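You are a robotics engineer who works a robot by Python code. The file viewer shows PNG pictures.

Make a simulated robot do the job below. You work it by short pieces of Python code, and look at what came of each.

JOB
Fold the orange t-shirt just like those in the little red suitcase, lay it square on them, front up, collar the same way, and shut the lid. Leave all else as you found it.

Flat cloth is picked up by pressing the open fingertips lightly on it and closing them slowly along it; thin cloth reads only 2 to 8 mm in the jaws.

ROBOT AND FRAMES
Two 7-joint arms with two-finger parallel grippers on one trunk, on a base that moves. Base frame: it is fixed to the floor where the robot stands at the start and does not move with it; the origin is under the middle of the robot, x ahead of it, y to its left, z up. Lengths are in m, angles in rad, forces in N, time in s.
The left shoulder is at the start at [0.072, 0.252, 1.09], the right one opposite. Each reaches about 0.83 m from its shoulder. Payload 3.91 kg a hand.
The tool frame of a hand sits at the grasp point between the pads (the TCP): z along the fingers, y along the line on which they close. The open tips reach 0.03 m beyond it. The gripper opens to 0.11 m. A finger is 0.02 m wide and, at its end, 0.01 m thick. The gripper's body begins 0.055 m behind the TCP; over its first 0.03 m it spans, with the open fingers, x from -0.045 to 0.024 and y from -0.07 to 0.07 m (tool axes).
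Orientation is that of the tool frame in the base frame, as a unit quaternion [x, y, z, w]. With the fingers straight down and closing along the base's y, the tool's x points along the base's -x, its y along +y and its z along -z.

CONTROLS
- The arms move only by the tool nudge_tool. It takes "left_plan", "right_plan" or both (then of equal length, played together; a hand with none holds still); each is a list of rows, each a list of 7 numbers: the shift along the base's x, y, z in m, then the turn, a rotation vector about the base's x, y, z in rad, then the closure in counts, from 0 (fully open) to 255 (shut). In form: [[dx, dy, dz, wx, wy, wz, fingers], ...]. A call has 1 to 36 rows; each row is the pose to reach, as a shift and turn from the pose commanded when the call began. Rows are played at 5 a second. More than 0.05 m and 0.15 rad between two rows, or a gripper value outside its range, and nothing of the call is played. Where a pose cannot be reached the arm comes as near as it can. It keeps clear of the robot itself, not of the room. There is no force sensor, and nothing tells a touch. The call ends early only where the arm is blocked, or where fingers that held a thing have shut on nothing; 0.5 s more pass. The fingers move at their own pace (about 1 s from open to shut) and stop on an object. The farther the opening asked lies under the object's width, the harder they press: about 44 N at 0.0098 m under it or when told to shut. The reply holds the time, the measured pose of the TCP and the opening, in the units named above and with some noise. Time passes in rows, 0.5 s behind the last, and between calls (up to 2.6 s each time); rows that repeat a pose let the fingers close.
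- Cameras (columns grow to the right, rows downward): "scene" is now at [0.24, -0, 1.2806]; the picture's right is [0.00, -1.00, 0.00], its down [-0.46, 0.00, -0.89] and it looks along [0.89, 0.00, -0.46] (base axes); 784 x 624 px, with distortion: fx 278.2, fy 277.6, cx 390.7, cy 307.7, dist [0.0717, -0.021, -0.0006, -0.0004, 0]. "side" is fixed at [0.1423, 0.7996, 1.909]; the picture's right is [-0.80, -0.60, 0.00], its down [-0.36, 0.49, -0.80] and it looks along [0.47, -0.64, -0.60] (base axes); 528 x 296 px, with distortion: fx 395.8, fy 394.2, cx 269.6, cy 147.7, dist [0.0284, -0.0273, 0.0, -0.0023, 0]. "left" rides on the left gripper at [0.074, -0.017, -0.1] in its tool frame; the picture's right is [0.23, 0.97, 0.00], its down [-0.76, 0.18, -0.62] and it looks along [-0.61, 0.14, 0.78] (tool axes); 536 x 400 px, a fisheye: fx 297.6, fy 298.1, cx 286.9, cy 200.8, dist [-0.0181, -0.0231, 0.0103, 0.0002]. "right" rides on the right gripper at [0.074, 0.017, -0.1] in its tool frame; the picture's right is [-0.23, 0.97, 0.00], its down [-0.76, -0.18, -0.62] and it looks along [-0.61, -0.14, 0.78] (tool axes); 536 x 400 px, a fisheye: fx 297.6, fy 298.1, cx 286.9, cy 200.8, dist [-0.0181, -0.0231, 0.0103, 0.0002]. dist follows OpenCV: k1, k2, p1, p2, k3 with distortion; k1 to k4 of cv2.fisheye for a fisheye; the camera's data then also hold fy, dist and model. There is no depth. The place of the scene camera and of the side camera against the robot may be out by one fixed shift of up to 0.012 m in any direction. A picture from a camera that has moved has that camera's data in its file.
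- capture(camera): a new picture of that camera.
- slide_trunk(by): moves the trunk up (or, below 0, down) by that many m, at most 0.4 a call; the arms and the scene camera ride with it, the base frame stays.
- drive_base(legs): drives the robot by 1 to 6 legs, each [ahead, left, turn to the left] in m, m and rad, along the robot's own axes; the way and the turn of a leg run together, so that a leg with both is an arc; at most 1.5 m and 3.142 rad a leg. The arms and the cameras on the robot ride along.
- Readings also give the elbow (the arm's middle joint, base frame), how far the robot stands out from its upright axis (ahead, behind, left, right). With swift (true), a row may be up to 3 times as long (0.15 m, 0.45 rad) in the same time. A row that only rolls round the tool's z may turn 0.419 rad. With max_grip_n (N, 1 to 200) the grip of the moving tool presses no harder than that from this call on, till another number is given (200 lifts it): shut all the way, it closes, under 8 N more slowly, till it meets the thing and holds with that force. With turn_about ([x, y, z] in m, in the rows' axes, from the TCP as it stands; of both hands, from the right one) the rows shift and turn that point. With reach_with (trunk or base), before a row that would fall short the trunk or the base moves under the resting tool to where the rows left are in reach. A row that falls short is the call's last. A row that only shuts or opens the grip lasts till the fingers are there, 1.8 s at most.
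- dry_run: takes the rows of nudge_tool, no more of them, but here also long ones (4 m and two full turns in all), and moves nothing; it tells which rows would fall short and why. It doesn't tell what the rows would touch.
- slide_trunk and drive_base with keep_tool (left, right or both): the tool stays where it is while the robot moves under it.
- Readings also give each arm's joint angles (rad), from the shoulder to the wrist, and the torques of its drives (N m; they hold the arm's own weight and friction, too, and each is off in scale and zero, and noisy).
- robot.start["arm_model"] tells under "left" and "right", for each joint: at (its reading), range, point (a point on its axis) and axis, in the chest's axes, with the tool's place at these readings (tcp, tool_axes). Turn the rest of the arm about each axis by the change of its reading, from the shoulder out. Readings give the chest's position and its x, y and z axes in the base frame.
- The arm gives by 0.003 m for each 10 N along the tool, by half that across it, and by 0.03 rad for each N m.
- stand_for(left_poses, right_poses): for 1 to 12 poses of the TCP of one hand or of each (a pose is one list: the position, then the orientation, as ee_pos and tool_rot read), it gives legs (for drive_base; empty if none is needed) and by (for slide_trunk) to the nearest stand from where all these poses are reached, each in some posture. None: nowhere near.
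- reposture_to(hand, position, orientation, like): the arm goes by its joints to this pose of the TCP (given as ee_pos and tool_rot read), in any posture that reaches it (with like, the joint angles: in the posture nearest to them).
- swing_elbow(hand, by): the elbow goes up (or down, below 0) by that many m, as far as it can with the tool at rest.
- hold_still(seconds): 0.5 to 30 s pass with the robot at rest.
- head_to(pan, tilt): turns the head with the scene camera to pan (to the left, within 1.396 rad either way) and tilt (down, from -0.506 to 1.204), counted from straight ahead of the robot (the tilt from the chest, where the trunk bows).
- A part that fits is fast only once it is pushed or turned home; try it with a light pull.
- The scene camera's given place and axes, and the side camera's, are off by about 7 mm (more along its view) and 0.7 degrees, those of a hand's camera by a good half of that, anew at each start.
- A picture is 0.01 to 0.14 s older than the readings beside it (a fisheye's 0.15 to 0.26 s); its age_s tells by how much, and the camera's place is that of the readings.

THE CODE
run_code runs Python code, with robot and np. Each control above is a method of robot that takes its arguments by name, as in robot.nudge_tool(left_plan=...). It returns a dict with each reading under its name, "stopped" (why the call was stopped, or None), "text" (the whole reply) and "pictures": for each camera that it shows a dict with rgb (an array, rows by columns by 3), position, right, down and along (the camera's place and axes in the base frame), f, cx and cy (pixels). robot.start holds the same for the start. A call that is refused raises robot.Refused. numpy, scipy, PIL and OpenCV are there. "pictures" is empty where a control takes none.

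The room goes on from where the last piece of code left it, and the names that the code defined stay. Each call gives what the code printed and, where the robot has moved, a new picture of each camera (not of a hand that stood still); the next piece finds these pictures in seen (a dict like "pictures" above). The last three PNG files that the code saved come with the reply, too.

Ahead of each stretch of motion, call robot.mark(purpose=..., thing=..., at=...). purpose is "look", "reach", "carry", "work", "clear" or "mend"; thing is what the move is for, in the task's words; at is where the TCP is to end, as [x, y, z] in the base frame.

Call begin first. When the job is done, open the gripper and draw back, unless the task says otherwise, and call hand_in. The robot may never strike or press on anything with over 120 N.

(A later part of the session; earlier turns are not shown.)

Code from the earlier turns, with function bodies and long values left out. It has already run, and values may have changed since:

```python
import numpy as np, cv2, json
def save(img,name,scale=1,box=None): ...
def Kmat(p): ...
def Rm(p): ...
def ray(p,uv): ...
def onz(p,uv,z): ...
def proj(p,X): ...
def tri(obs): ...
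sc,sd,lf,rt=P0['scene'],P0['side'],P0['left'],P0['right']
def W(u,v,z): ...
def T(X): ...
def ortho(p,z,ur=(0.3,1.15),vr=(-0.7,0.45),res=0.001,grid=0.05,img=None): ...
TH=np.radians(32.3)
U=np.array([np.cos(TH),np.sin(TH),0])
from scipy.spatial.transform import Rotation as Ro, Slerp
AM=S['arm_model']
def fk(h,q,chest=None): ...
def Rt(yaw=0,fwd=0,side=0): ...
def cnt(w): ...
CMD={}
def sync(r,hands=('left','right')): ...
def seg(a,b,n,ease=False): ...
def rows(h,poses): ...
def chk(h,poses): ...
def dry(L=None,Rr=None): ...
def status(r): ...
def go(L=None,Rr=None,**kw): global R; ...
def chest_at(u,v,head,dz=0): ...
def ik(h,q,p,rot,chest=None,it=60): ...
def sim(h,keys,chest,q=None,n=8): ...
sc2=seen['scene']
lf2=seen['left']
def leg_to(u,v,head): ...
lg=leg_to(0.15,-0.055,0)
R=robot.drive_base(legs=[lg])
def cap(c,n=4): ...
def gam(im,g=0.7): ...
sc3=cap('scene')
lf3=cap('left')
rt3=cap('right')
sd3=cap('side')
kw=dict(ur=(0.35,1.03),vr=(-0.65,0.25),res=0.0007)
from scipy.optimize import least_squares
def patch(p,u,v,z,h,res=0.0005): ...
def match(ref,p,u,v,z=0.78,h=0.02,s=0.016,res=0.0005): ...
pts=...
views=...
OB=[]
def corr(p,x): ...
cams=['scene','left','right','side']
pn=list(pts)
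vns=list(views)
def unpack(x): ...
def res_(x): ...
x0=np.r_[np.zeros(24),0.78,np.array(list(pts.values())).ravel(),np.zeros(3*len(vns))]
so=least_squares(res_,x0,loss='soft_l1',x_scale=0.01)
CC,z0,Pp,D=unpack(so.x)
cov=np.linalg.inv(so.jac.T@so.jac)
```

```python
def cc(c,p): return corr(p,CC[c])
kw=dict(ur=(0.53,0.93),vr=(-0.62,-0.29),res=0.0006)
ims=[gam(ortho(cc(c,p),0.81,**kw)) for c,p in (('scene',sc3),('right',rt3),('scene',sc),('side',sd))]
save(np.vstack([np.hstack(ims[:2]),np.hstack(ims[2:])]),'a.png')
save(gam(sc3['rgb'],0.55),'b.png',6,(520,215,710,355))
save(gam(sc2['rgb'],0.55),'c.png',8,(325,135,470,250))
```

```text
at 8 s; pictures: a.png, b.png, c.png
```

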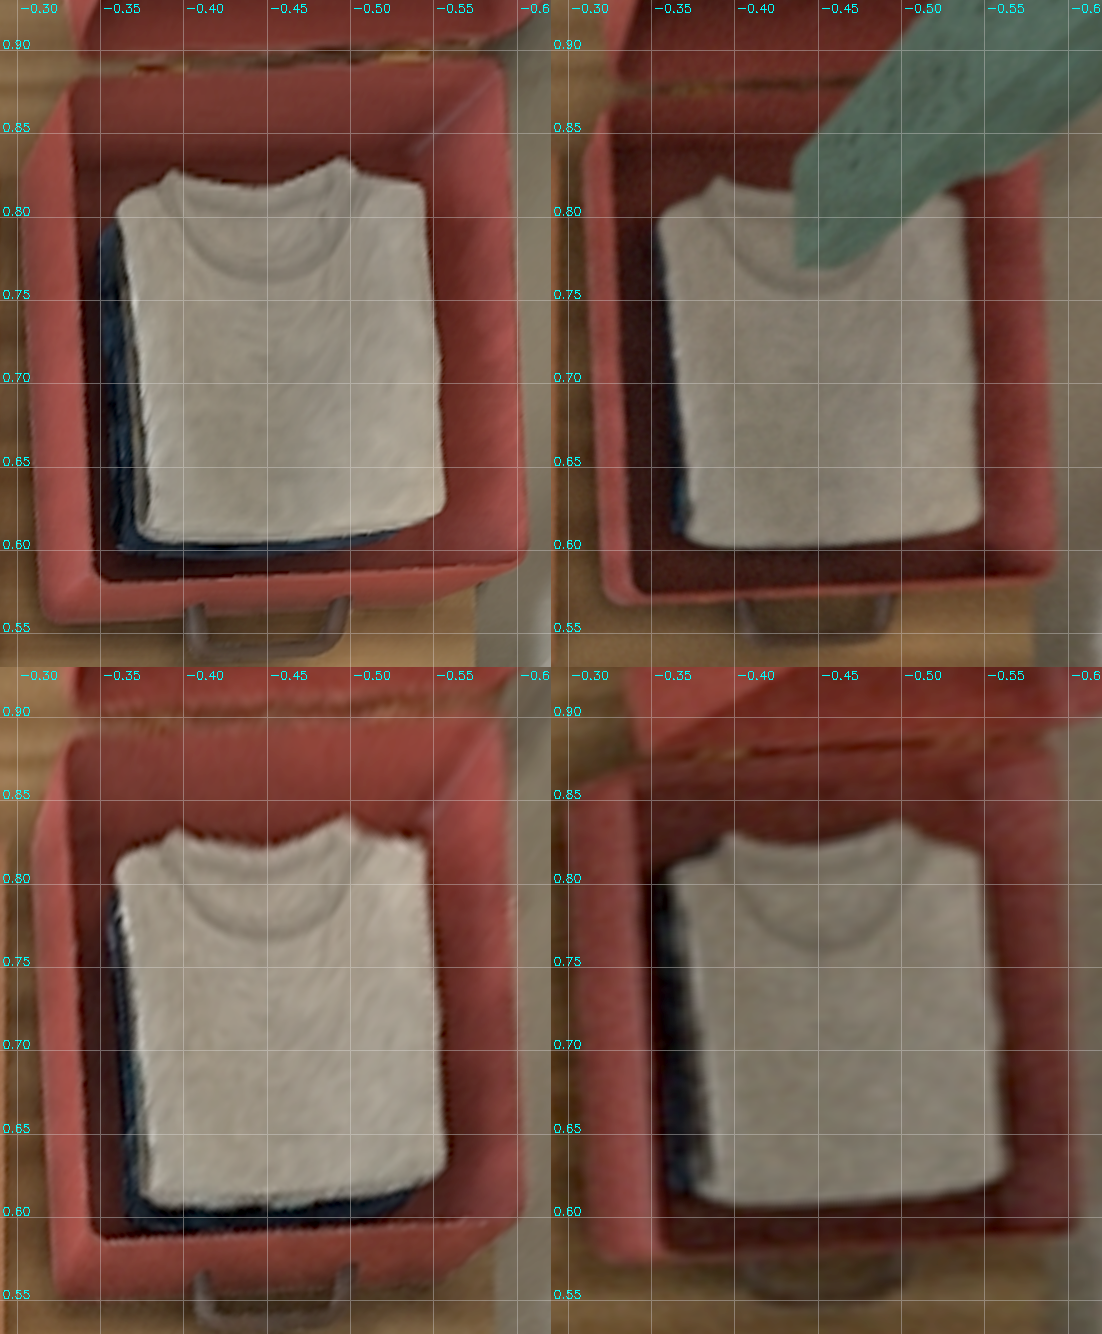

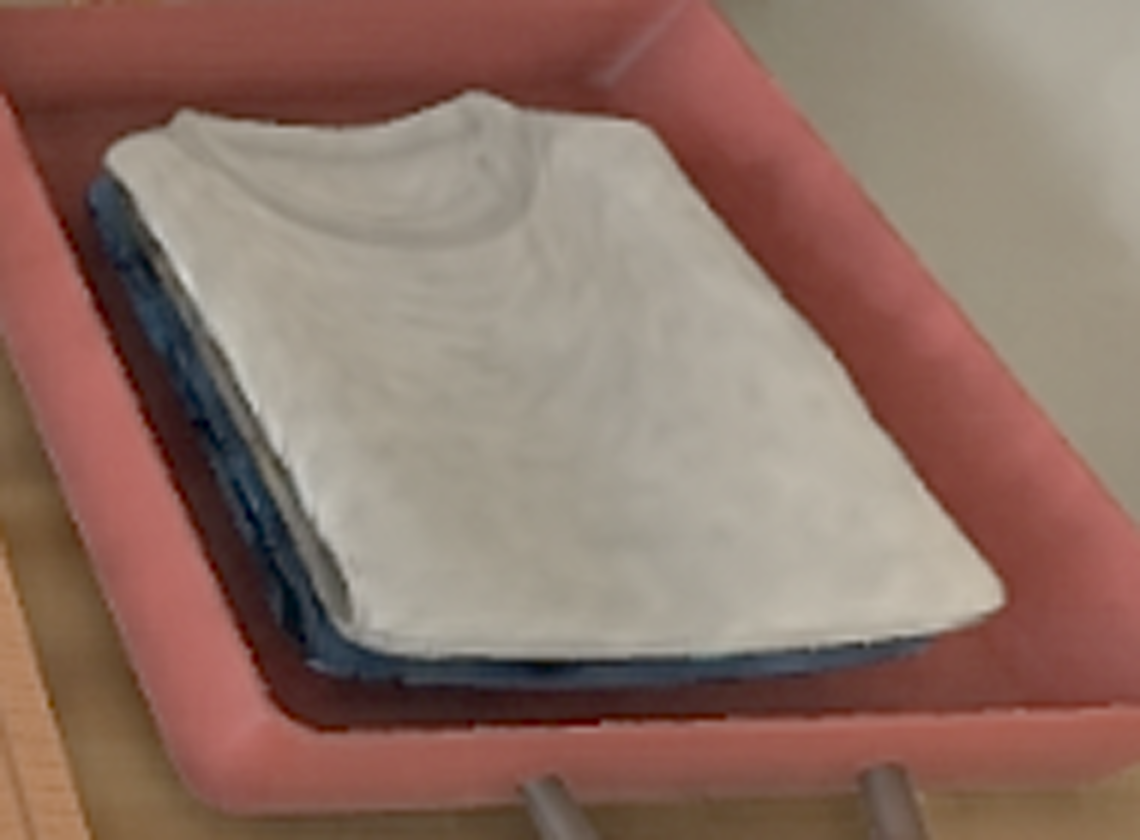

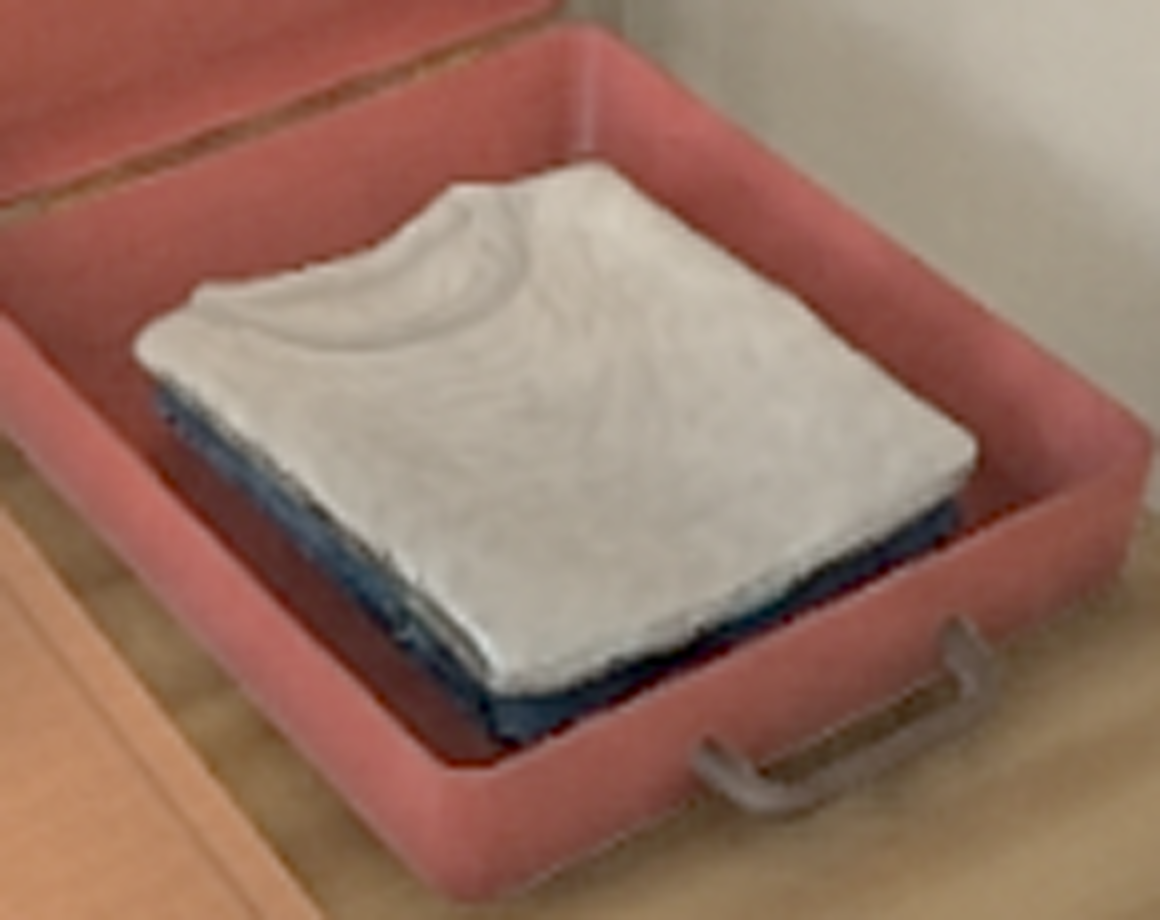

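```python
def P(u,v,z,yaw=0,fwd=0,side=0,g=0.04): return (W(u,v,z),Rt(yaw,fwd,side),g)
def simp(h,poses,q=None,every=3):
    q=np.array(R[h+'_joint angles']) if q is None else q
    for i,s in enumerate(poses):
        q,e,pts=ik(h,q,s[0],s[1])
        if i%every==every-1 or i==len(poses)-1 or e>0.002: print(h,i,T(s[0]).round(3),'q',q.round(2),'err %.4f'%e,'elbow',T(pts[3]).round(2))
    return q
UF=0.7855
La=seg(CMD['left'],P(UF,0.110,0.85,-90),14,True)
Ra=seg(CMD['right'],P(UF,-0.286,0.85,-90),14,True)
print(chk('left',La),chk('right',Ra))
for h,a,v in(('left',La,0.11),('right',Ra,-0.286)):
    ps=a+seg(a[-1],P(UF,v,0.81,-90),1)+seg(P(UF,v,0.81,-90),P(0.80,v,1.18,-90,25),9)+seg(P(0.80,v,1.18,-90,25),P(0.49,v+0.015,0.815,-90,25),12)
    simp(h,ps)
    if h=='left':Lt=ps
    else:Rr_=ps
print(dry(Lt,Rr_)['text'])
```

```text
[0.02 0.  ] [0.031 0.14 ]
left 2 [0.674 0.145 0.991] q [ 2.22  0.71 -1.46  1.73  1.69 -1.74 -0.54] err 0.0000 elbow [0.49 0.39 1.13]
left 5 [0.706 0.135 0.95 ] q [ 2.16  0.64 -1.5   1.6   1.62 -1.67 -0.6 ] err 0.0000 elbow [0.51 0.37 1.11]
left 8 [0.742 0.124 0.905] q [ 2.09  0.55 -1.54  1.43  1.56 -1.6  -0.69] err 0.0000 elbow [0.52 0.34 1.09]
left 11 [0.772 0.114 0.867] q [ 2.04  0.45 -1.56  1.24  1.52 -1.53 -0.78] err 0.0000 elbow [0.54 0.31 1.07]
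left 14 [0.786 0.11  0.81 ] q [ 1.95  0.38 -1.59  1.11  1.48 -1.44 -0.84] err 0.0000 elbow [0.54 0.29 1.04]
left 17 [0.79  0.11  0.933] q [ 2.14  0.46 -1.53  1.29  1.48 -1.53 -0.74] err 0.0000 elbow [0.53 0.32 1.1 ]
left 20 [0.795 0.11  1.057] q [ 2.32  0.47 -1.47  1.31  1.49 -1.62 -0.73] err 0.0000 elbow [0.53 0.32 1.16]
left 23 [0.8  0.11 1.18] q [ 2.5   0.4  -1.41  1.17  1.48 -1.69 -0.81] err 0.0000 elbow [0.51 0.3  1.22]
left 26 [0.722 0.114 1.089] q [ 2.39  0.64 -1.43  1.74  1.46 -1.64 -0.49] err 0.0000 elbow [0.49 0.37 1.17]
left 29 [0.645 0.118 0.998] q [ 2.27  0.79 -1.5   2.15  1.34 -1.57 -0.22] err 0.0000 elbow [0.47 0.41 1.13]
left 32 [0.568 0.121 0.906] q [ 2.11  0.87 -1.63  2.45  1.1  -1.54  0.03] err 0.0000 elbow [0.46 0.43 1.09]
left 33 [0.542 0.122 0.876] q [ 2.16  0.83 -1.81  2.45  1.04 -1.46  0.11] err 0.0192 elbow [0.47 0.42 1.1 ]
left 34 [0.516 0.124 0.845] q [ 2.29  0.73 -2.09  2.45  0.96 -1.32  0.28] err 0.0348 elbow [0.49 0.4  1.13]
left 35 [0.49  0.125 0.815] q [ 2.44  0.5  -2.42  2.45  0.83 -1.12  0.58] err 0.0459 elbow [0.52 0.34 1.17]
right 2 [ 0.652 -0.218  1.103] q [ 2.38  0.57 -1.35  1.63 -1.3   1.92 -1.75] err 0.0000 elbow [ 0.5  -0.47  1.18]
right 5 [ 0.691 -0.238  1.028] q [ 2.28  0.61 -1.44  1.6  -1.42  1.79 -1.48] err 0.0000 elbow [ 0.51 -0.48  1.15]
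right 8 [ 0.734 -0.26   0.948] q [ 2.16  0.6  -1.52  1.47 -1.53  1.66 -1.21] err 0.0000 elbow [ 0.51 -0.47  1.11]
right 11 [ 0.77  -0.278  0.88 ] q [ 2.06  0.56 -1.57  1.29 -1.6   1.55 -1.  ] err 0.0000 elbow [ 0.52 -0.46  1.08]
right 14 [ 0.786 -0.286  0.81 ] q [ 1.96  0.51 -1.6   1.15 -1.65  1.43 -0.92] err 0.0000 elbow [ 0.52 -0.45  1.05]
right 17 [ 0.79  -0.286  0.933] q [ 2.14  0.59 -1.54  1.33 -1.65  1.52 -0.83] err 0.0000 elbow [ 0.52 -0.47  1.1 ]
right 20 [ 0.795 -0.286  1.057] q [ 2.32  0.59 -1.47  1.34 -1.64  1.61 -0.83] err 0.0000 elbow [ 0.51 -0.47  1.16]
right 23 [ 0.8   -0.286  1.18 ] q [ 2.5   0.53 -1.42  1.2  -1.65  1.69 -0.9 ] err 0.0000 elbow [ 0.5  -0.45  1.21]
right 26 [ 0.722 -0.282  1.089] q [ 2.39  0.77 -1.43  1.76 -1.67  1.62 -0.59] err 0.0000 elbow [ 0.47 -0.52  1.17]
right 29 [ 0.645 -0.278  0.998] q [ 2.27  0.93 -1.5   2.17 -1.79  1.54 -0.33] err 0.0000 elbow [ 0.44 -0.56  1.13]
right 32 [ 0.568 -0.275  0.906] q [ 2.1   1.02 -1.62  2.48 -2.04  1.5  -0.09] err 0.0000 elbow [ 0.42 -0.58  1.09]
right 33 [ 0.542 -0.274  0.876] q [ 2.04  1.   -1.68  2.48 -2.13  1.48 -0.05] err 0.0194 elbow [ 0.43 -0.57  1.07]
right 34 [ 0.516 -0.272  0.845] q [ 1.96  0.97 -1.74  2.48 -2.24  1.46  0.  ] err 0.0352 elbow [ 0.43 -0.57  1.05]
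right 35 [ 0.49  -0.271  0.815] q [ 1.83  0.95 -1.78  2.48 -2.39  1.47  0.05] err 0.0462 elbow [ 0.43 -0.56  1.03]
left hand would fall short: row 34, 35, 36 (row 34: joint 4 at its end (1 is at the shoulder); short by 0.007 m and 0.0 rad; the last pose is in reach with the trunk moved by 0.05 m; with reach_with the robot looks for a place from which the rows are in reach)
right hand would fall short: row 34, 35, 36 (row 34: joint 4 at its end (1 is at the shoulder); short by 0.021 m and 0.0 rad; the last pose is in reach with the trunk moved by 0.1 m; with reach_with the robot looks for a place from which the rows are in reach)
at 8 s; pictures: scene, side
```

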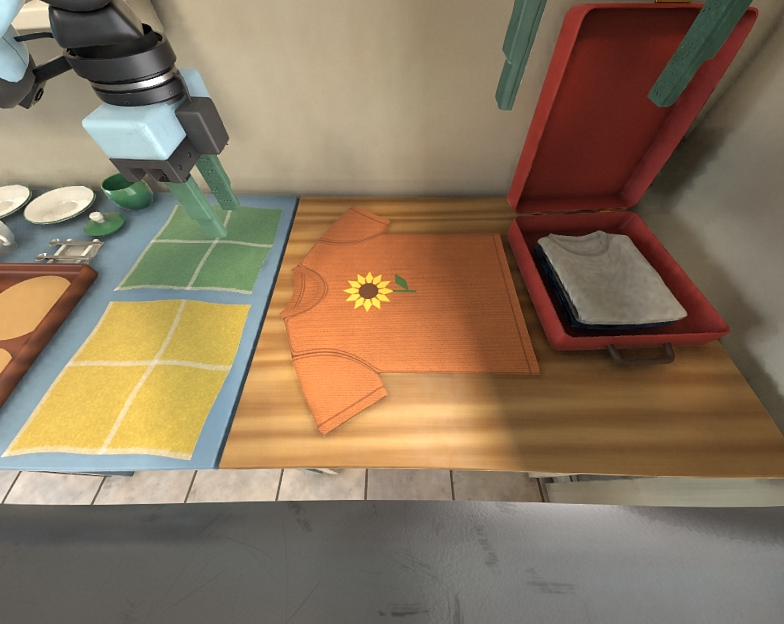

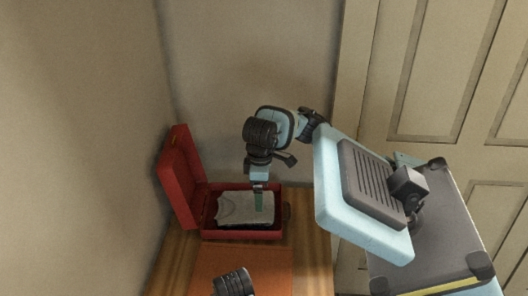

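```python
print('hinge top',T(tri([(cc('scene',sc),(663,316)),(cc('scene',sc2),(731,86))])[0]))
def plane_hit(p,uv,n,d):
    dd=ray(p,uv);t=(d-p['position']@n)/(dd@n);return T(p['position']+t*dd)
# vertical lines seen from two places: intersect their bearings
def vline(obs):
    A=[];b=[]
    for p,uv in obs:
        d=ray(p,uv)[:2];n=np.array([-d[1],d[0]])/np.linalg.norm(d);A.append(n);b.append(n@p['position'][:2])
    x=np.linalg.lstsq(np.array(A),np.array(b),rcond=None)[0];return T([*x,0])
print('room corner',vline([(cc('scene',sc),(405,150)),(sd,(387/2.4,60/2.4))]))
print('frame edge',vline([(cc('scene',sc),(390+350/2,180+330/2)),(sd,(800/2.4,250/2.4))]))
print('door edge',vline([(cc('scene',sc),(390+430/2,180+510/2)),(sd,(898/2.4,60/2.4))]))
def swivel(h,q,p,rot,dz):
    q=np.array(q,float);lim=np.array(AM[h]['range']);z0=fk(h,q)[2][3][2]
    for _ in range(200):
        Pp_,A,pts_,axs=fk(h,q);J=np.vstack([np.cross(axs,Pp_-pts_).T,0.3*axs.T]);n=np.linalg.svd(J)[2][-1]
        s=(fk(h,q+n*1e-3)[2][3][2]-pts_[3][2]);e=z0+dz-pts_[3][2]
        if abs(e)<0.003:break
        q2=q+n*0.02*np.sign(s*e)
        if (q2<lim[:,0]+0.05).any() or (q2>lim[:,1]-0.05).any():break
        q,_,_=ik(h,q2,p,rot)
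    return q
for dz in(0.05,0.1):
    q=np.array(R['right_joint angles'])
    for s in Ra:q,_,_=ik('right',q,s[0],s[1])
    q=swivel('right',q,Ra[-1][0],Ra[-1][1],dz);print('swung',q.round(2),T(fk('right',q)[2][3]))
    v=-0.286
    simp('right',seg(P(UF,v,0.81,-90),P(0.83,v,1.17,-90,25),6)+seg(P(0.83,v,1.17,-90,25),P(0.50,v+0.015,0.82,-90,12),12),q)
```

```text
hinge top [ 0.3028 -0.6281  1.0925]
room corner [ 1.0061 -0.68    0.    ]
frame edge [ 0.4097 -0.6465  0.    ]
door edge [ 0.3084 -0.6601  0.    ]
swung [ 2.21  0.49 -1.94  1.18 -1.36  1.31 -0.93] [ 0.529  -0.442   1.1117]
right 2 [ 0.808 -0.286  0.99 ] q [ 2.44  0.54 -1.89  1.27 -1.4   1.36 -0.87] err 0.0000 elbow [ 0.51 -0.46  1.18]
right 5 [ 0.83  -0.286  1.17 ] q [ 2.66  0.45 -1.8   1.05 -1.39  1.47 -0.99] err 0.0001 elbow [ 0.49 -0.43  1.25]
right 8 [ 0.748 -0.282  1.082] q [ 2.65  0.69 -1.85  1.62 -1.45  1.39 -0.68] err 0.0000 elbow [ 0.46 -0.5   1.23]
right 11 [ 0.665 -0.278  0.995] q [ 2.61  0.84 -1.93  2.02 -1.55  1.32 -0.42] err 0.0000 elbow [ 0.44 -0.54  1.2 ]
right 14 [ 0.582 -0.275  0.908] q [ 2.51  0.92 -2.03  2.32 -1.75  1.26 -0.16] err 0.0000 elbow [ 0.43 -0.56  1.17]
right 17 [ 0.5   -0.271  0.82 ] q [ 2.3   0.9  -2.15  2.47 -2.04  1.22  0.08] err 0.0132 elbow [ 0.45 -0.55  1.12]
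swung [ 2.4   0.38 -2.34  1.18 -1.01  1.11 -1.02] [ 0.5323 -0.4133  1.1624]
right 2 [ 0.808 -0.286  0.99 ] q [ 2.66  0.43 -2.32  1.27 -1.05  1.13 -0.96] err 0.0000 elbow [ 0.5  -0.43  1.24]
right 5 [ 0.83  -0.286  1.17 ] q [ 2.85  0.37 -2.23  1.05 -1.03  1.28 -1.07] err 0.0001 elbow [ 0.47 -0.41  1.29]
right 8 [ 0.748 -0.282  1.082] q [ 2.96  0.55 -2.34  1.62 -1.14  1.09 -0.77] err 0.0000 elbow [ 0.43 -0.46  1.3 ]
right 11 [ 0.665 -0.278  0.995] q [ 2.96  0.67 -2.39  2.02 -1.35  1.   -0.46] err 0.0000 elbow [ 0.42 -0.5   1.28]
right 14 [ 0.582 -0.275  0.908] q [ 2.91  0.68 -2.51  2.32 -1.64  0.87 -0.11] err 0.0000 elbow [ 0.43 -0.5   1.27]
right 17 [ 0.5   -0.271  0.82 ] q [ 2.63  0.66 -2.54  2.47 -2.03  0.9   0.26] err 0.0132 elbow [ 0.47 -0.5   1.21]
at 8 s; pictures: none, as the robot has not moved
```

```python
robot.mark(purpose="reach",thing="orange t-shirt",at=La[-1][0].tolist())
go(La,Ra)
lf4=cap('left',3);rt4=cap('right',3);sc4=cap('scene',2)
kw=dict(ur=(0.66,0.9),vr=(-0.02,0.22),res=0.0004,grid=0.02)
a=gam(ortho(cc('left',lf4),0.782,**kw));a0=gam(ortho(cc('scene',sc3),0.782,**kw))
kw=dict(ur=(0.66,0.9),vr=(-0.38,-0.14),res=0.0004,grid=0.02)
b=gam(ortho(cc('right',rt4),0.782,**kw));b0=gam(ortho(cc('scene',sc3),0.782,**kw))
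save(np.vstack([np.hstack([a,b]),np.hstack([a0,b0])]),'a.png')
```

```text
t 11.2 stopped None
left T [0.7849 0.1099 0.8498] err mm [-0.6 -0.1 -0.2] rot err 0.008 open 0.04 elbow [0.5406 0.2957 1.062 ]
   q [2.016, 0.396, -1.573, 1.141, 1.513, -1.51, -0.822] tau [26.3, 0.57, 6.83, 0.8, -0.06, 0.21, 0.18]
right T [ 0.7848 -0.2856  0.8496] err mm [-0.7  0.4 -0.4] rot err 0.002 open 0.04 elbow [ 0.5278 -0.4471  1.0933]
   q [2.135, 0.513, -1.796, 1.187, -1.468, 1.386, -0.909] tau [20.67, -1.87, 10.28, -0.24, 0.17, 0.03, 0.15]
["left joints allow a turn about the tool's z of: [2.094, -3.84]", "right joints allow a turn about the tool's z of: [4.014, -2.094]"]
at 11 s; pictures: scene, right, left, side, a.png
```

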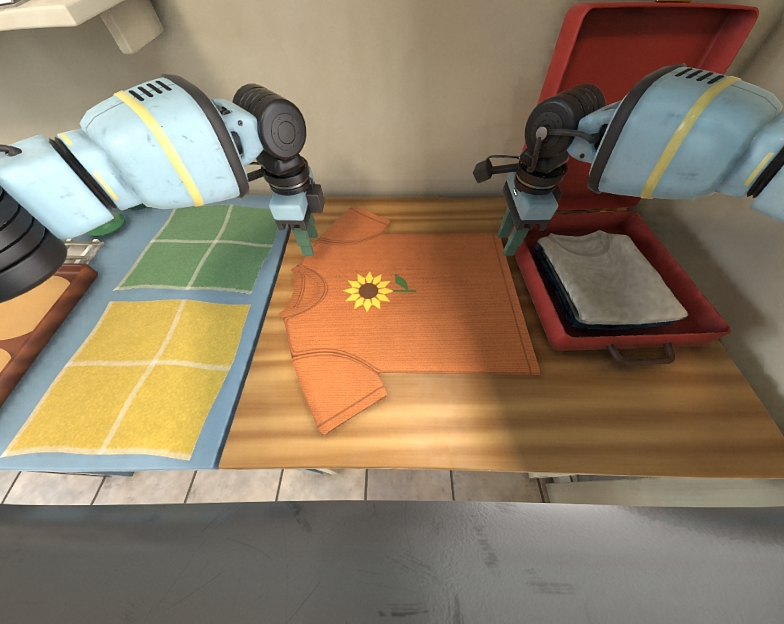

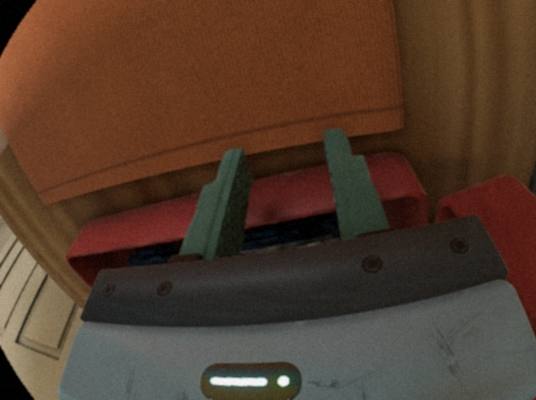

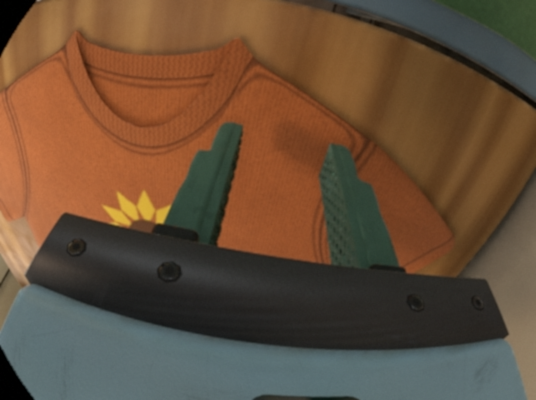

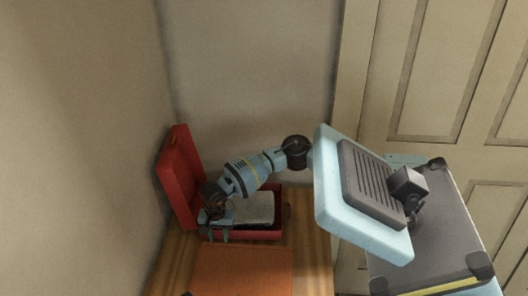

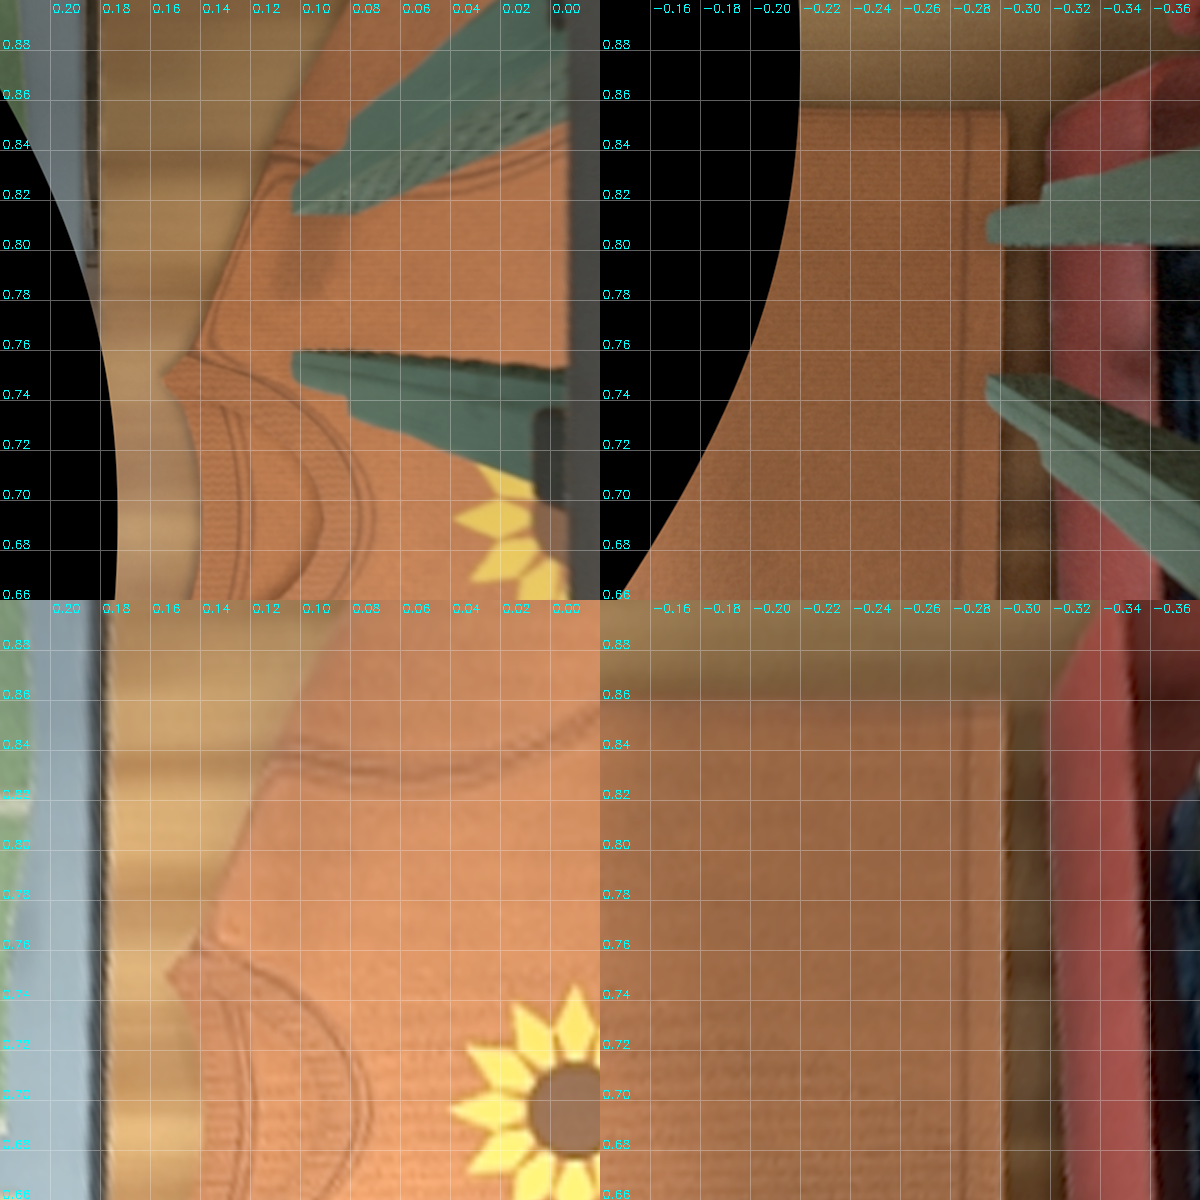

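```python
def force(h,r,r0):
    q=r[h+'_joint angles'];Pp_,A,pts_,axs=fk(h,q);J=np.cross(axs,Pp_-pts_)
    dt=np.array(r[h+'_joint torques'])-np.array(r0[h+'_joint torques'])
    return T(np.linalg.lstsq(J,-dt,rcond=None)[0]).round(1)
R0=R
robot.mark(purpose="reach",thing="orange t-shirt",at=W(UF,0.111,0.81).tolist())
go(seg(CMD['left'],P(UF,0.111,0.816,-90),4),seg(CMD['right'],P(UF-0.001,-0.286,0.816,-90),4))
print([force(h,R,R0) for h in('left','right')])
R1=R
go(seg(CMD['left'],P(UF,0.111,0.811,-90),2),seg(CMD['right'],P(UF-0.001,-0.286,0.811,-90),2))
print([force(h,R,R1) for h in('left','right')])
```

```text
t 12.4 stopped None
left T [0.7855 0.1107 0.8162] err mm [-0.  -0.3  0.2] rot err 0.006 open 0.04 elbow [0.5402 0.2913 1.0438]
   q [1.96, 0.384, -1.581, 1.11, 1.48, -1.459, -0.834] tau [25.86, -0.46, 7.62, 0.19, 0.05, 0.1, 0.09]
right T [ 0.7844 -0.2863  0.8163] err mm [-0.1 -0.3  0.3] rot err 0.005 open 0.04 elbow [ 0.5293 -0.4432  1.08  ]
   q [2.094, 0.497, -1.84, 1.164, -1.47, 1.316, -0.918] tau [19.78, -2.02, 9.78, 0.04, 0.28, 0.01, 0.18]
["left joints allow a turn about the tool's z of: [2.094, -3.84]", "right joints allow a turn about the tool's z of: [3.84, -2.094]"]
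[array([-1.9,  1.6,  1.2]), array([ 0.5, -0.3,  1.4])]
t 13.2 stopped None
left T [0.7851 0.1105 0.8149] err mm [-0.4 -0.5  3.9] rot err 0.004 open 0.04 elbow [0.5397 0.2904 1.043 ]
   q [1.955, 0.384, -1.58, 1.107, 1.477, -1.456, -0.836] tau [22.05, 0.28, 5.17, 0.77, 0.09, 0.14, 0.14]
right T [ 0.7847 -0.286   0.8153] err mm [0.2 0.  4.3] rot err 0.004 open 0.04 elbow [ 0.5301 -0.4415  1.0791]
   q [2.091, 0.494, -1.84, 1.154, -1.47, 1.318, -0.922] tau [15.81, -2.72, 8.04, -0.02, 0.52, 0.04, 0.05]
["left joints allow a turn about the tool's z of: [2.094, -3.84]", "right joints allow a turn about the tool's z of: [3.84, -2.094]"]
[array([ 2.3, -1. ,  5.9]), array([-1.1, -1. ,  7.5])]
at 13 s; pictures: scene, right, left, side
```

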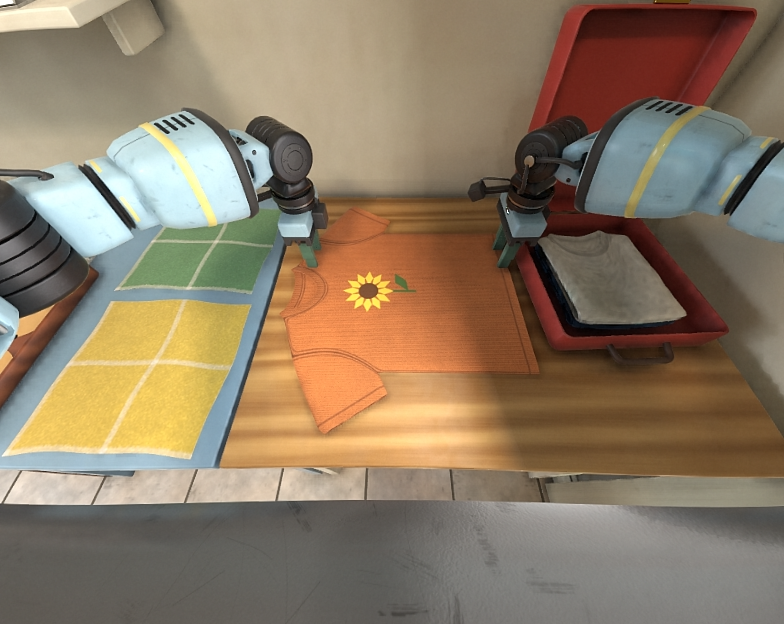

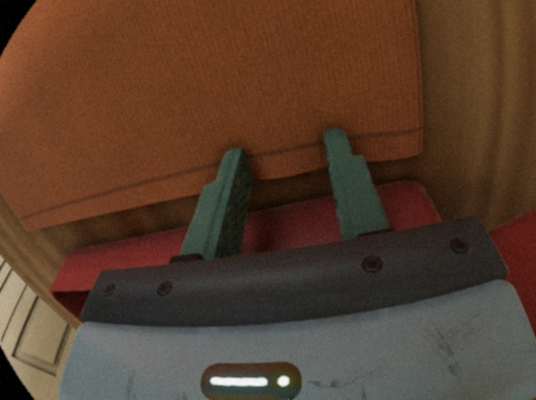

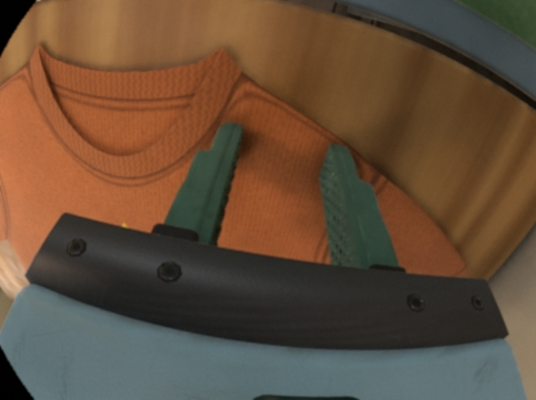

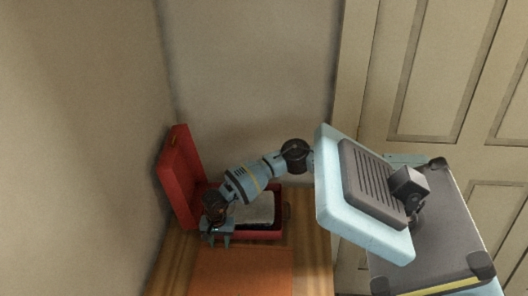

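```python
def closing(h,ws):
    p,q,g=CMD[h];return [(p,q,w) for w in ws]
robot.mark(purpose="work",thing="orange t-shirt",at=W(UF,0.111,0.86).tolist())
ws=[0.035,0.030,0.025,0.020,0.015,0.0]
go(closing('left',ws),closing('right',ws))
a=R['pictures']
go(seg(CMD['left'],P(UF-0.003,0.111,0.86,-90,g=0),4),seg(CMD['right'],P(UF-0.004,-0.286,0.86,-90,g=0),4))
lf5=cap('left',2);rt5=cap('right',3);sc5=cap('scene',2)
save(np.hstack([gam(rt5['rgb'],0.6),gam(lf5['rgb'])])[:300],'a.png',1.5)
save(gam(sc5['rgb']),'b.png',4,(260,170,580,440))
```

```text
t 20.5 stopped None
left T [0.7848 0.1105 0.8151] err mm [-0.7 -0.5  4.1] rot err 0.004 open 0.0034 elbow [0.5393 0.2934 1.0431]
   q [1.953, 0.389, -1.576, 1.117, 1.475, -1.452, -0.84] tau [22.14, -0.45, 5.6, 0.54, 0.05, 0.17, 0.11]
right T [ 0.7848 -0.2847  0.8157] err mm [0.3 1.3 4.7] rot err 0.010 open 0.0034 elbow [ 0.5295 -0.4424  1.079 ]
   q [2.091, 0.496, -1.836, 1.161, -1.475, 1.316, -0.92] tau [16.42, -1.69, 7.58, -0.54, 0.16, 0.23, 0.1]
["left joints allow a turn about the tool's z of: [2.094, -3.84]", "right joints allow a turn about the tool's z of: [3.84, -2.094]"]
t 21.7 stopped None
left T [0.7814 0.1111 0.8605] err mm [-1.1  0.1  0.5] rot err 0.003 open 0.0034 elbow [0.5389 0.3019 1.063 ]
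   q [2.012, 0.415, -1.536, 1.176, 1.499, -1.536, -0.813] tau [26.35, -0.47, 7.79, 0.41, 0.03, -0.02, 0.13]
right T [ 0.7811 -0.2863  0.8607] err mm [-0.4 -0.3  0.7] rot err 0.005 open 0.0034 elbow [ 0.5251 -0.4515  1.1009]
   q [2.162, 0.525, -1.81, 1.216, -1.452, 1.395, -0.899] tau [20.3, -2.7, 10.4, -0.75, 0.27, 0.19, 0.04]
["left joints allow a turn about the tool's z of: [2.094, -3.84]", "right joints allow a turn about the tool's z of: [3.84, -2.094]"]
at 22 s; pictures: scene, right, left, side, a.png, b.png
```

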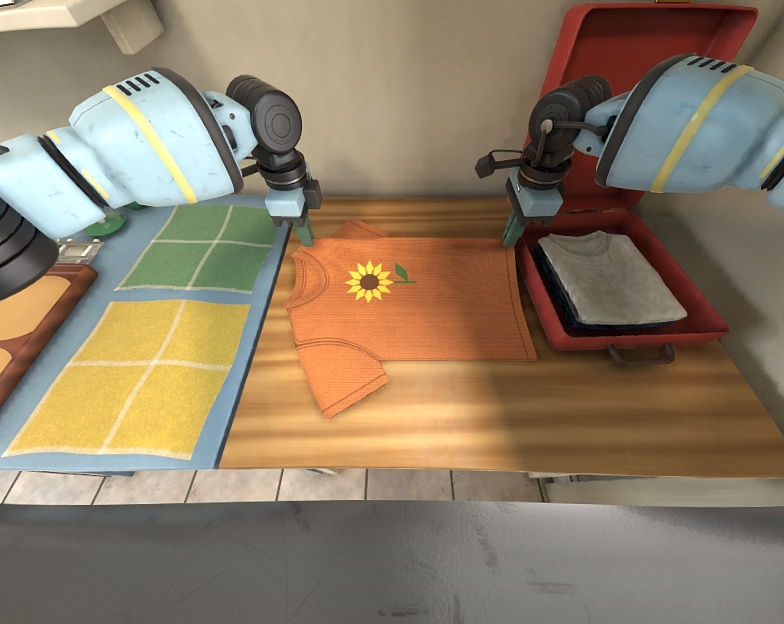

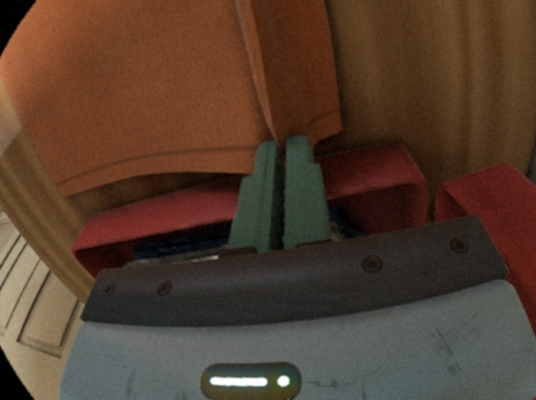

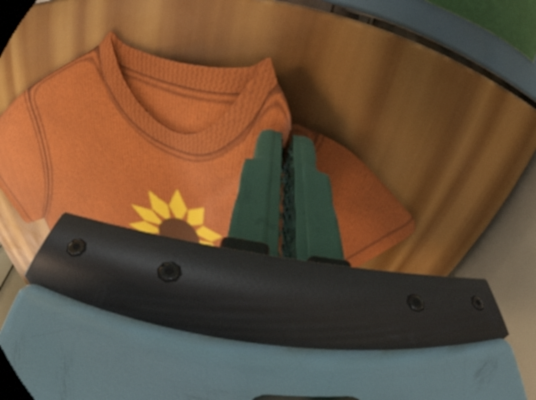

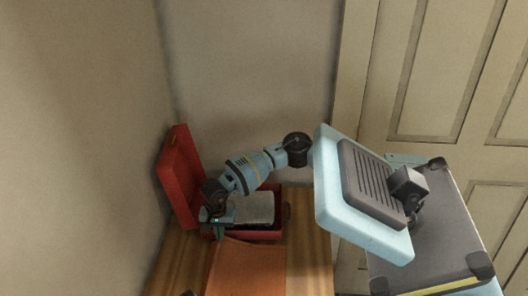

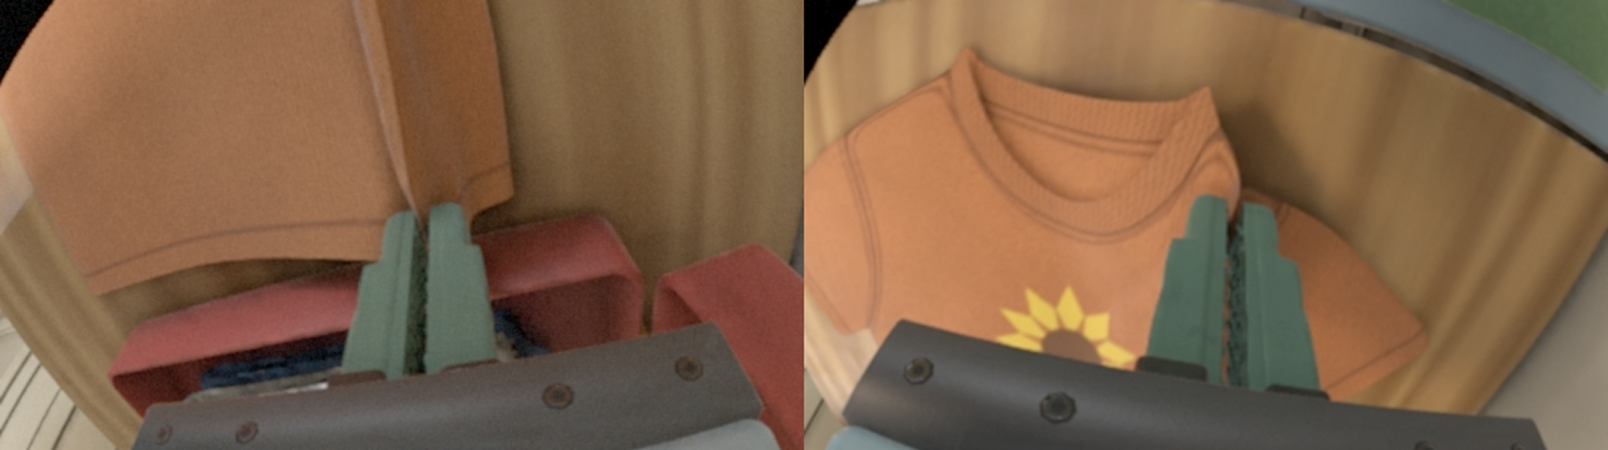

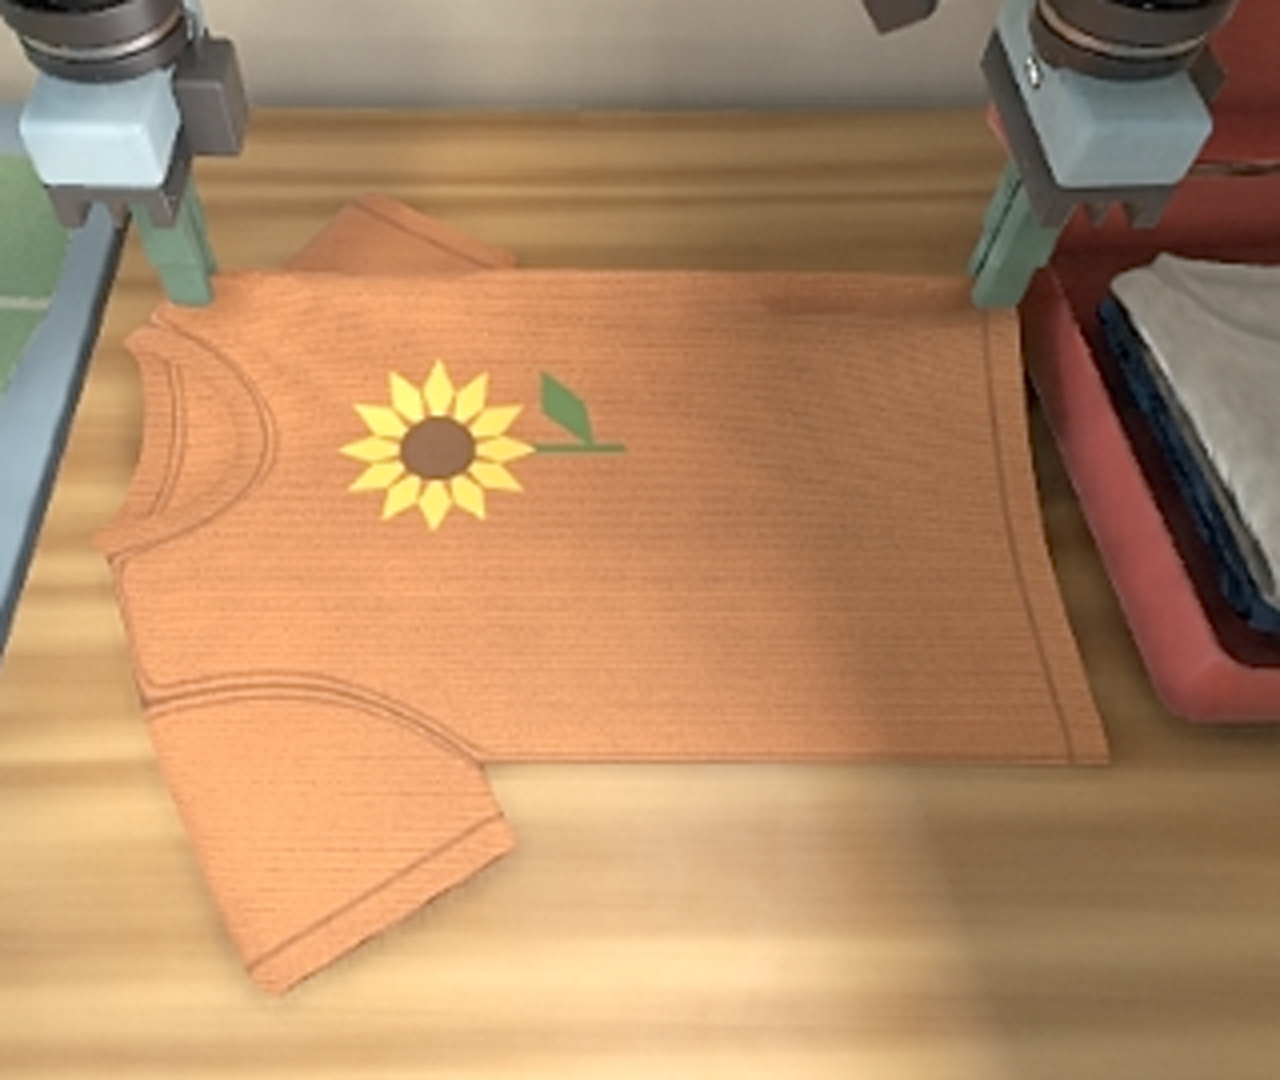

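```python
def spline(h,keys,n):
    """smooth path through keys (u,v,z,yaw,fwd,side,g), eased at both ends"""
    from scipy.interpolate import PchipInterpolator
    K=np.array(keys,float);d=np.r_[0,np.cumsum(np.linalg.norm(np.diff(K[:,:3],axis=0),axis=1)+0.002*np.linalg.norm(np.diff(K[:,3:6],axis=0),axis=1)+1e-6)]
    return K,d/d[-1]
def path(keys,n,ts=None,ease=0.5):
    from scipy.interpolate import PchipInterpolator
    K,t=spline(None,keys,n)
    if ts is not None:t=np.array(ts)
    f=PchipInterpolator(t,K);s=np.arange(1,n+1)/n;s=(1-ease)*s+ease*s*s*(3-2*s)
    return [P(*k) for k in f(s)]
def keysG1(v,du):
    return [(UF-0.003+du,v,0.86,-90,0,0,0),(0.79,v+0.012,0.98,-90,10,0,0),(0.82,v+0.02,1.11,-90,22,0,0),(0.86,v+0.02,1.18,-90,30,0,0)]
L=path(keysG1(0.111,0),16);Rr_=path(keysG1(-0.286,-0.001),16)
print(chk('left',L),dry(L,Rr_)['text'])
robot.mark(purpose="work",thing="orange t-shirt",at=L[-1][0].tolist())
go(L,Rr_)
```

```text
[0.027 0.041] every row is in reach
t 25.6 stopped None
left T [0.8595 0.131  1.1795] err mm [-0.5 -0.  -0.5] rot err 0.003 open 0.0031 elbow [0.524  0.2731 1.213 ]
   q [2.477, 0.326, -1.415, 0.909, 1.395, -1.566, -1.0] tau [26.95, -0.06, 6.17, -0.43, -0.39, 0.52, 0.12]
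right T [ 0.8595 -0.2652  1.1799] err mm [-0.5  0.8 -0.1] rot err 0.003 open 0.0034 elbow [ 0.5102 -0.4018  1.233 ]
   q [2.574, 0.368, -1.644, 0.925, -1.555, 1.466, -1.016] tau [20.32, -2.22, 8.56, -0.76, -0.27, -0.3, 0.21]
["left joints allow a turn about the tool's z of: [1.92, -4.014]", "right joints allow a turn about the tool's z of: [4.014, -1.92]"]
at 26 s; pictures: scene, right, left, side
```

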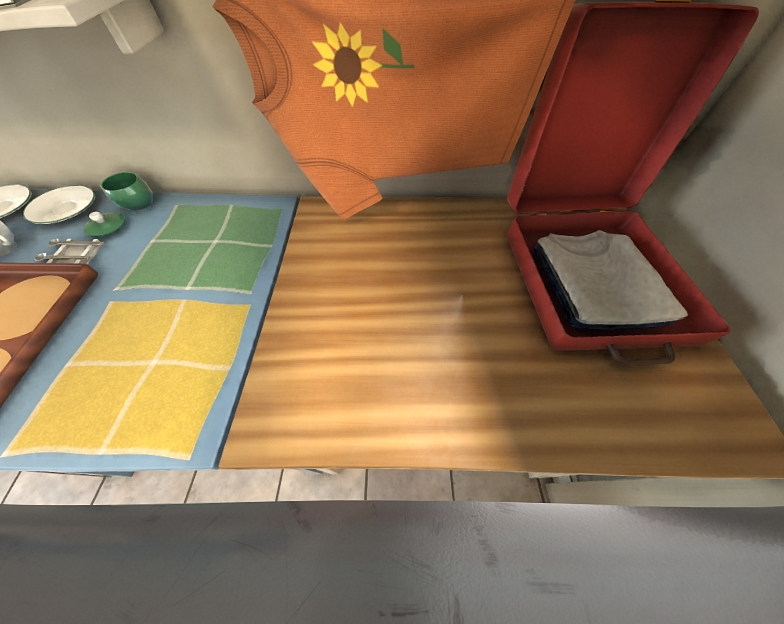

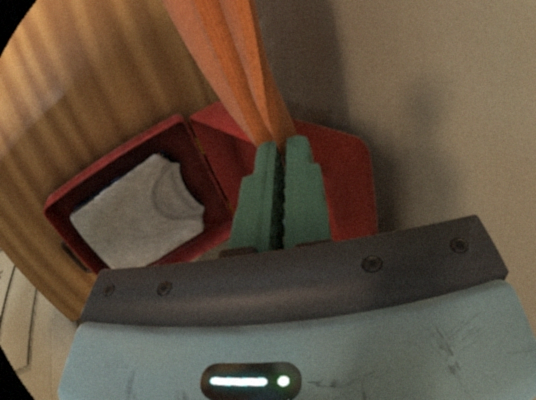

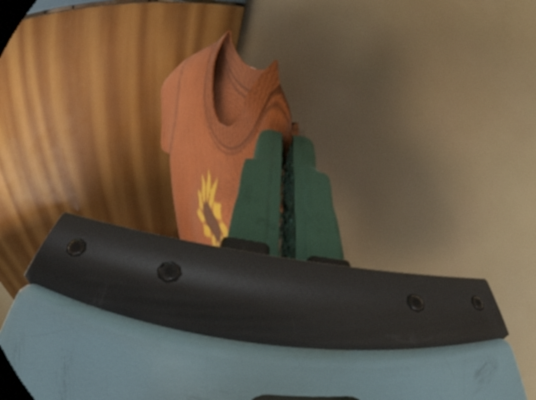

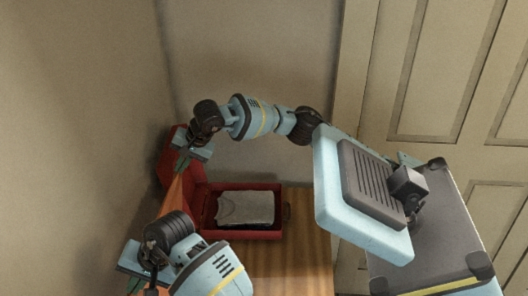

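```python
s6=cap('scene',1);s7=cap('scene',1);l6=cap('left',2);r6=cap('right',3);d6=cap('side',3)
save(gam(s7['rgb']),'a.png',3.5,(200,0,600,240))
save(np.hstack([gam(r6['rgb'],0.6)[:260,120:380],gam(l6['rgb'])[:260,120:380]]),'b.png',3)
save(gam(d6['rgb'],0.6),'c.png',5,(90,90,300,296))
print(np.abs(s6['rgb'].astype(int)-s7['rgb']).mean())
s=cc('scene',s7)
for n,uv in dict(tip=(345,218),pit=(378,176),hem=(508,163),fl=(348,66)).items():print(n,[plane_hit(s,uv,U,u) for u in(0.85,0.88)])
print(T(tri([(s,(348,66)),(cc('left',l6),(209,212))])[0]))
```

```text
1.0023650085034013
tip [array([0.85  , 0.0431, 0.8328]), array([0.88  , 0.0493, 0.8085])]
pit [array([ 0.85  , -0.0311,  0.9267]), array([ 0.88  , -0.0294,  0.9082])]
hem [array([ 0.85  , -0.2602,  0.9487]), array([ 0.88  , -0.2726,  0.9315])]
fl [array([0.85  , 0.0031, 1.0802]), array([0.88  , 0.0068, 1.0712])]
[0.8746 0.0099 1.0681]
at 27 s; pictures: a.png, b.png, c.png
```

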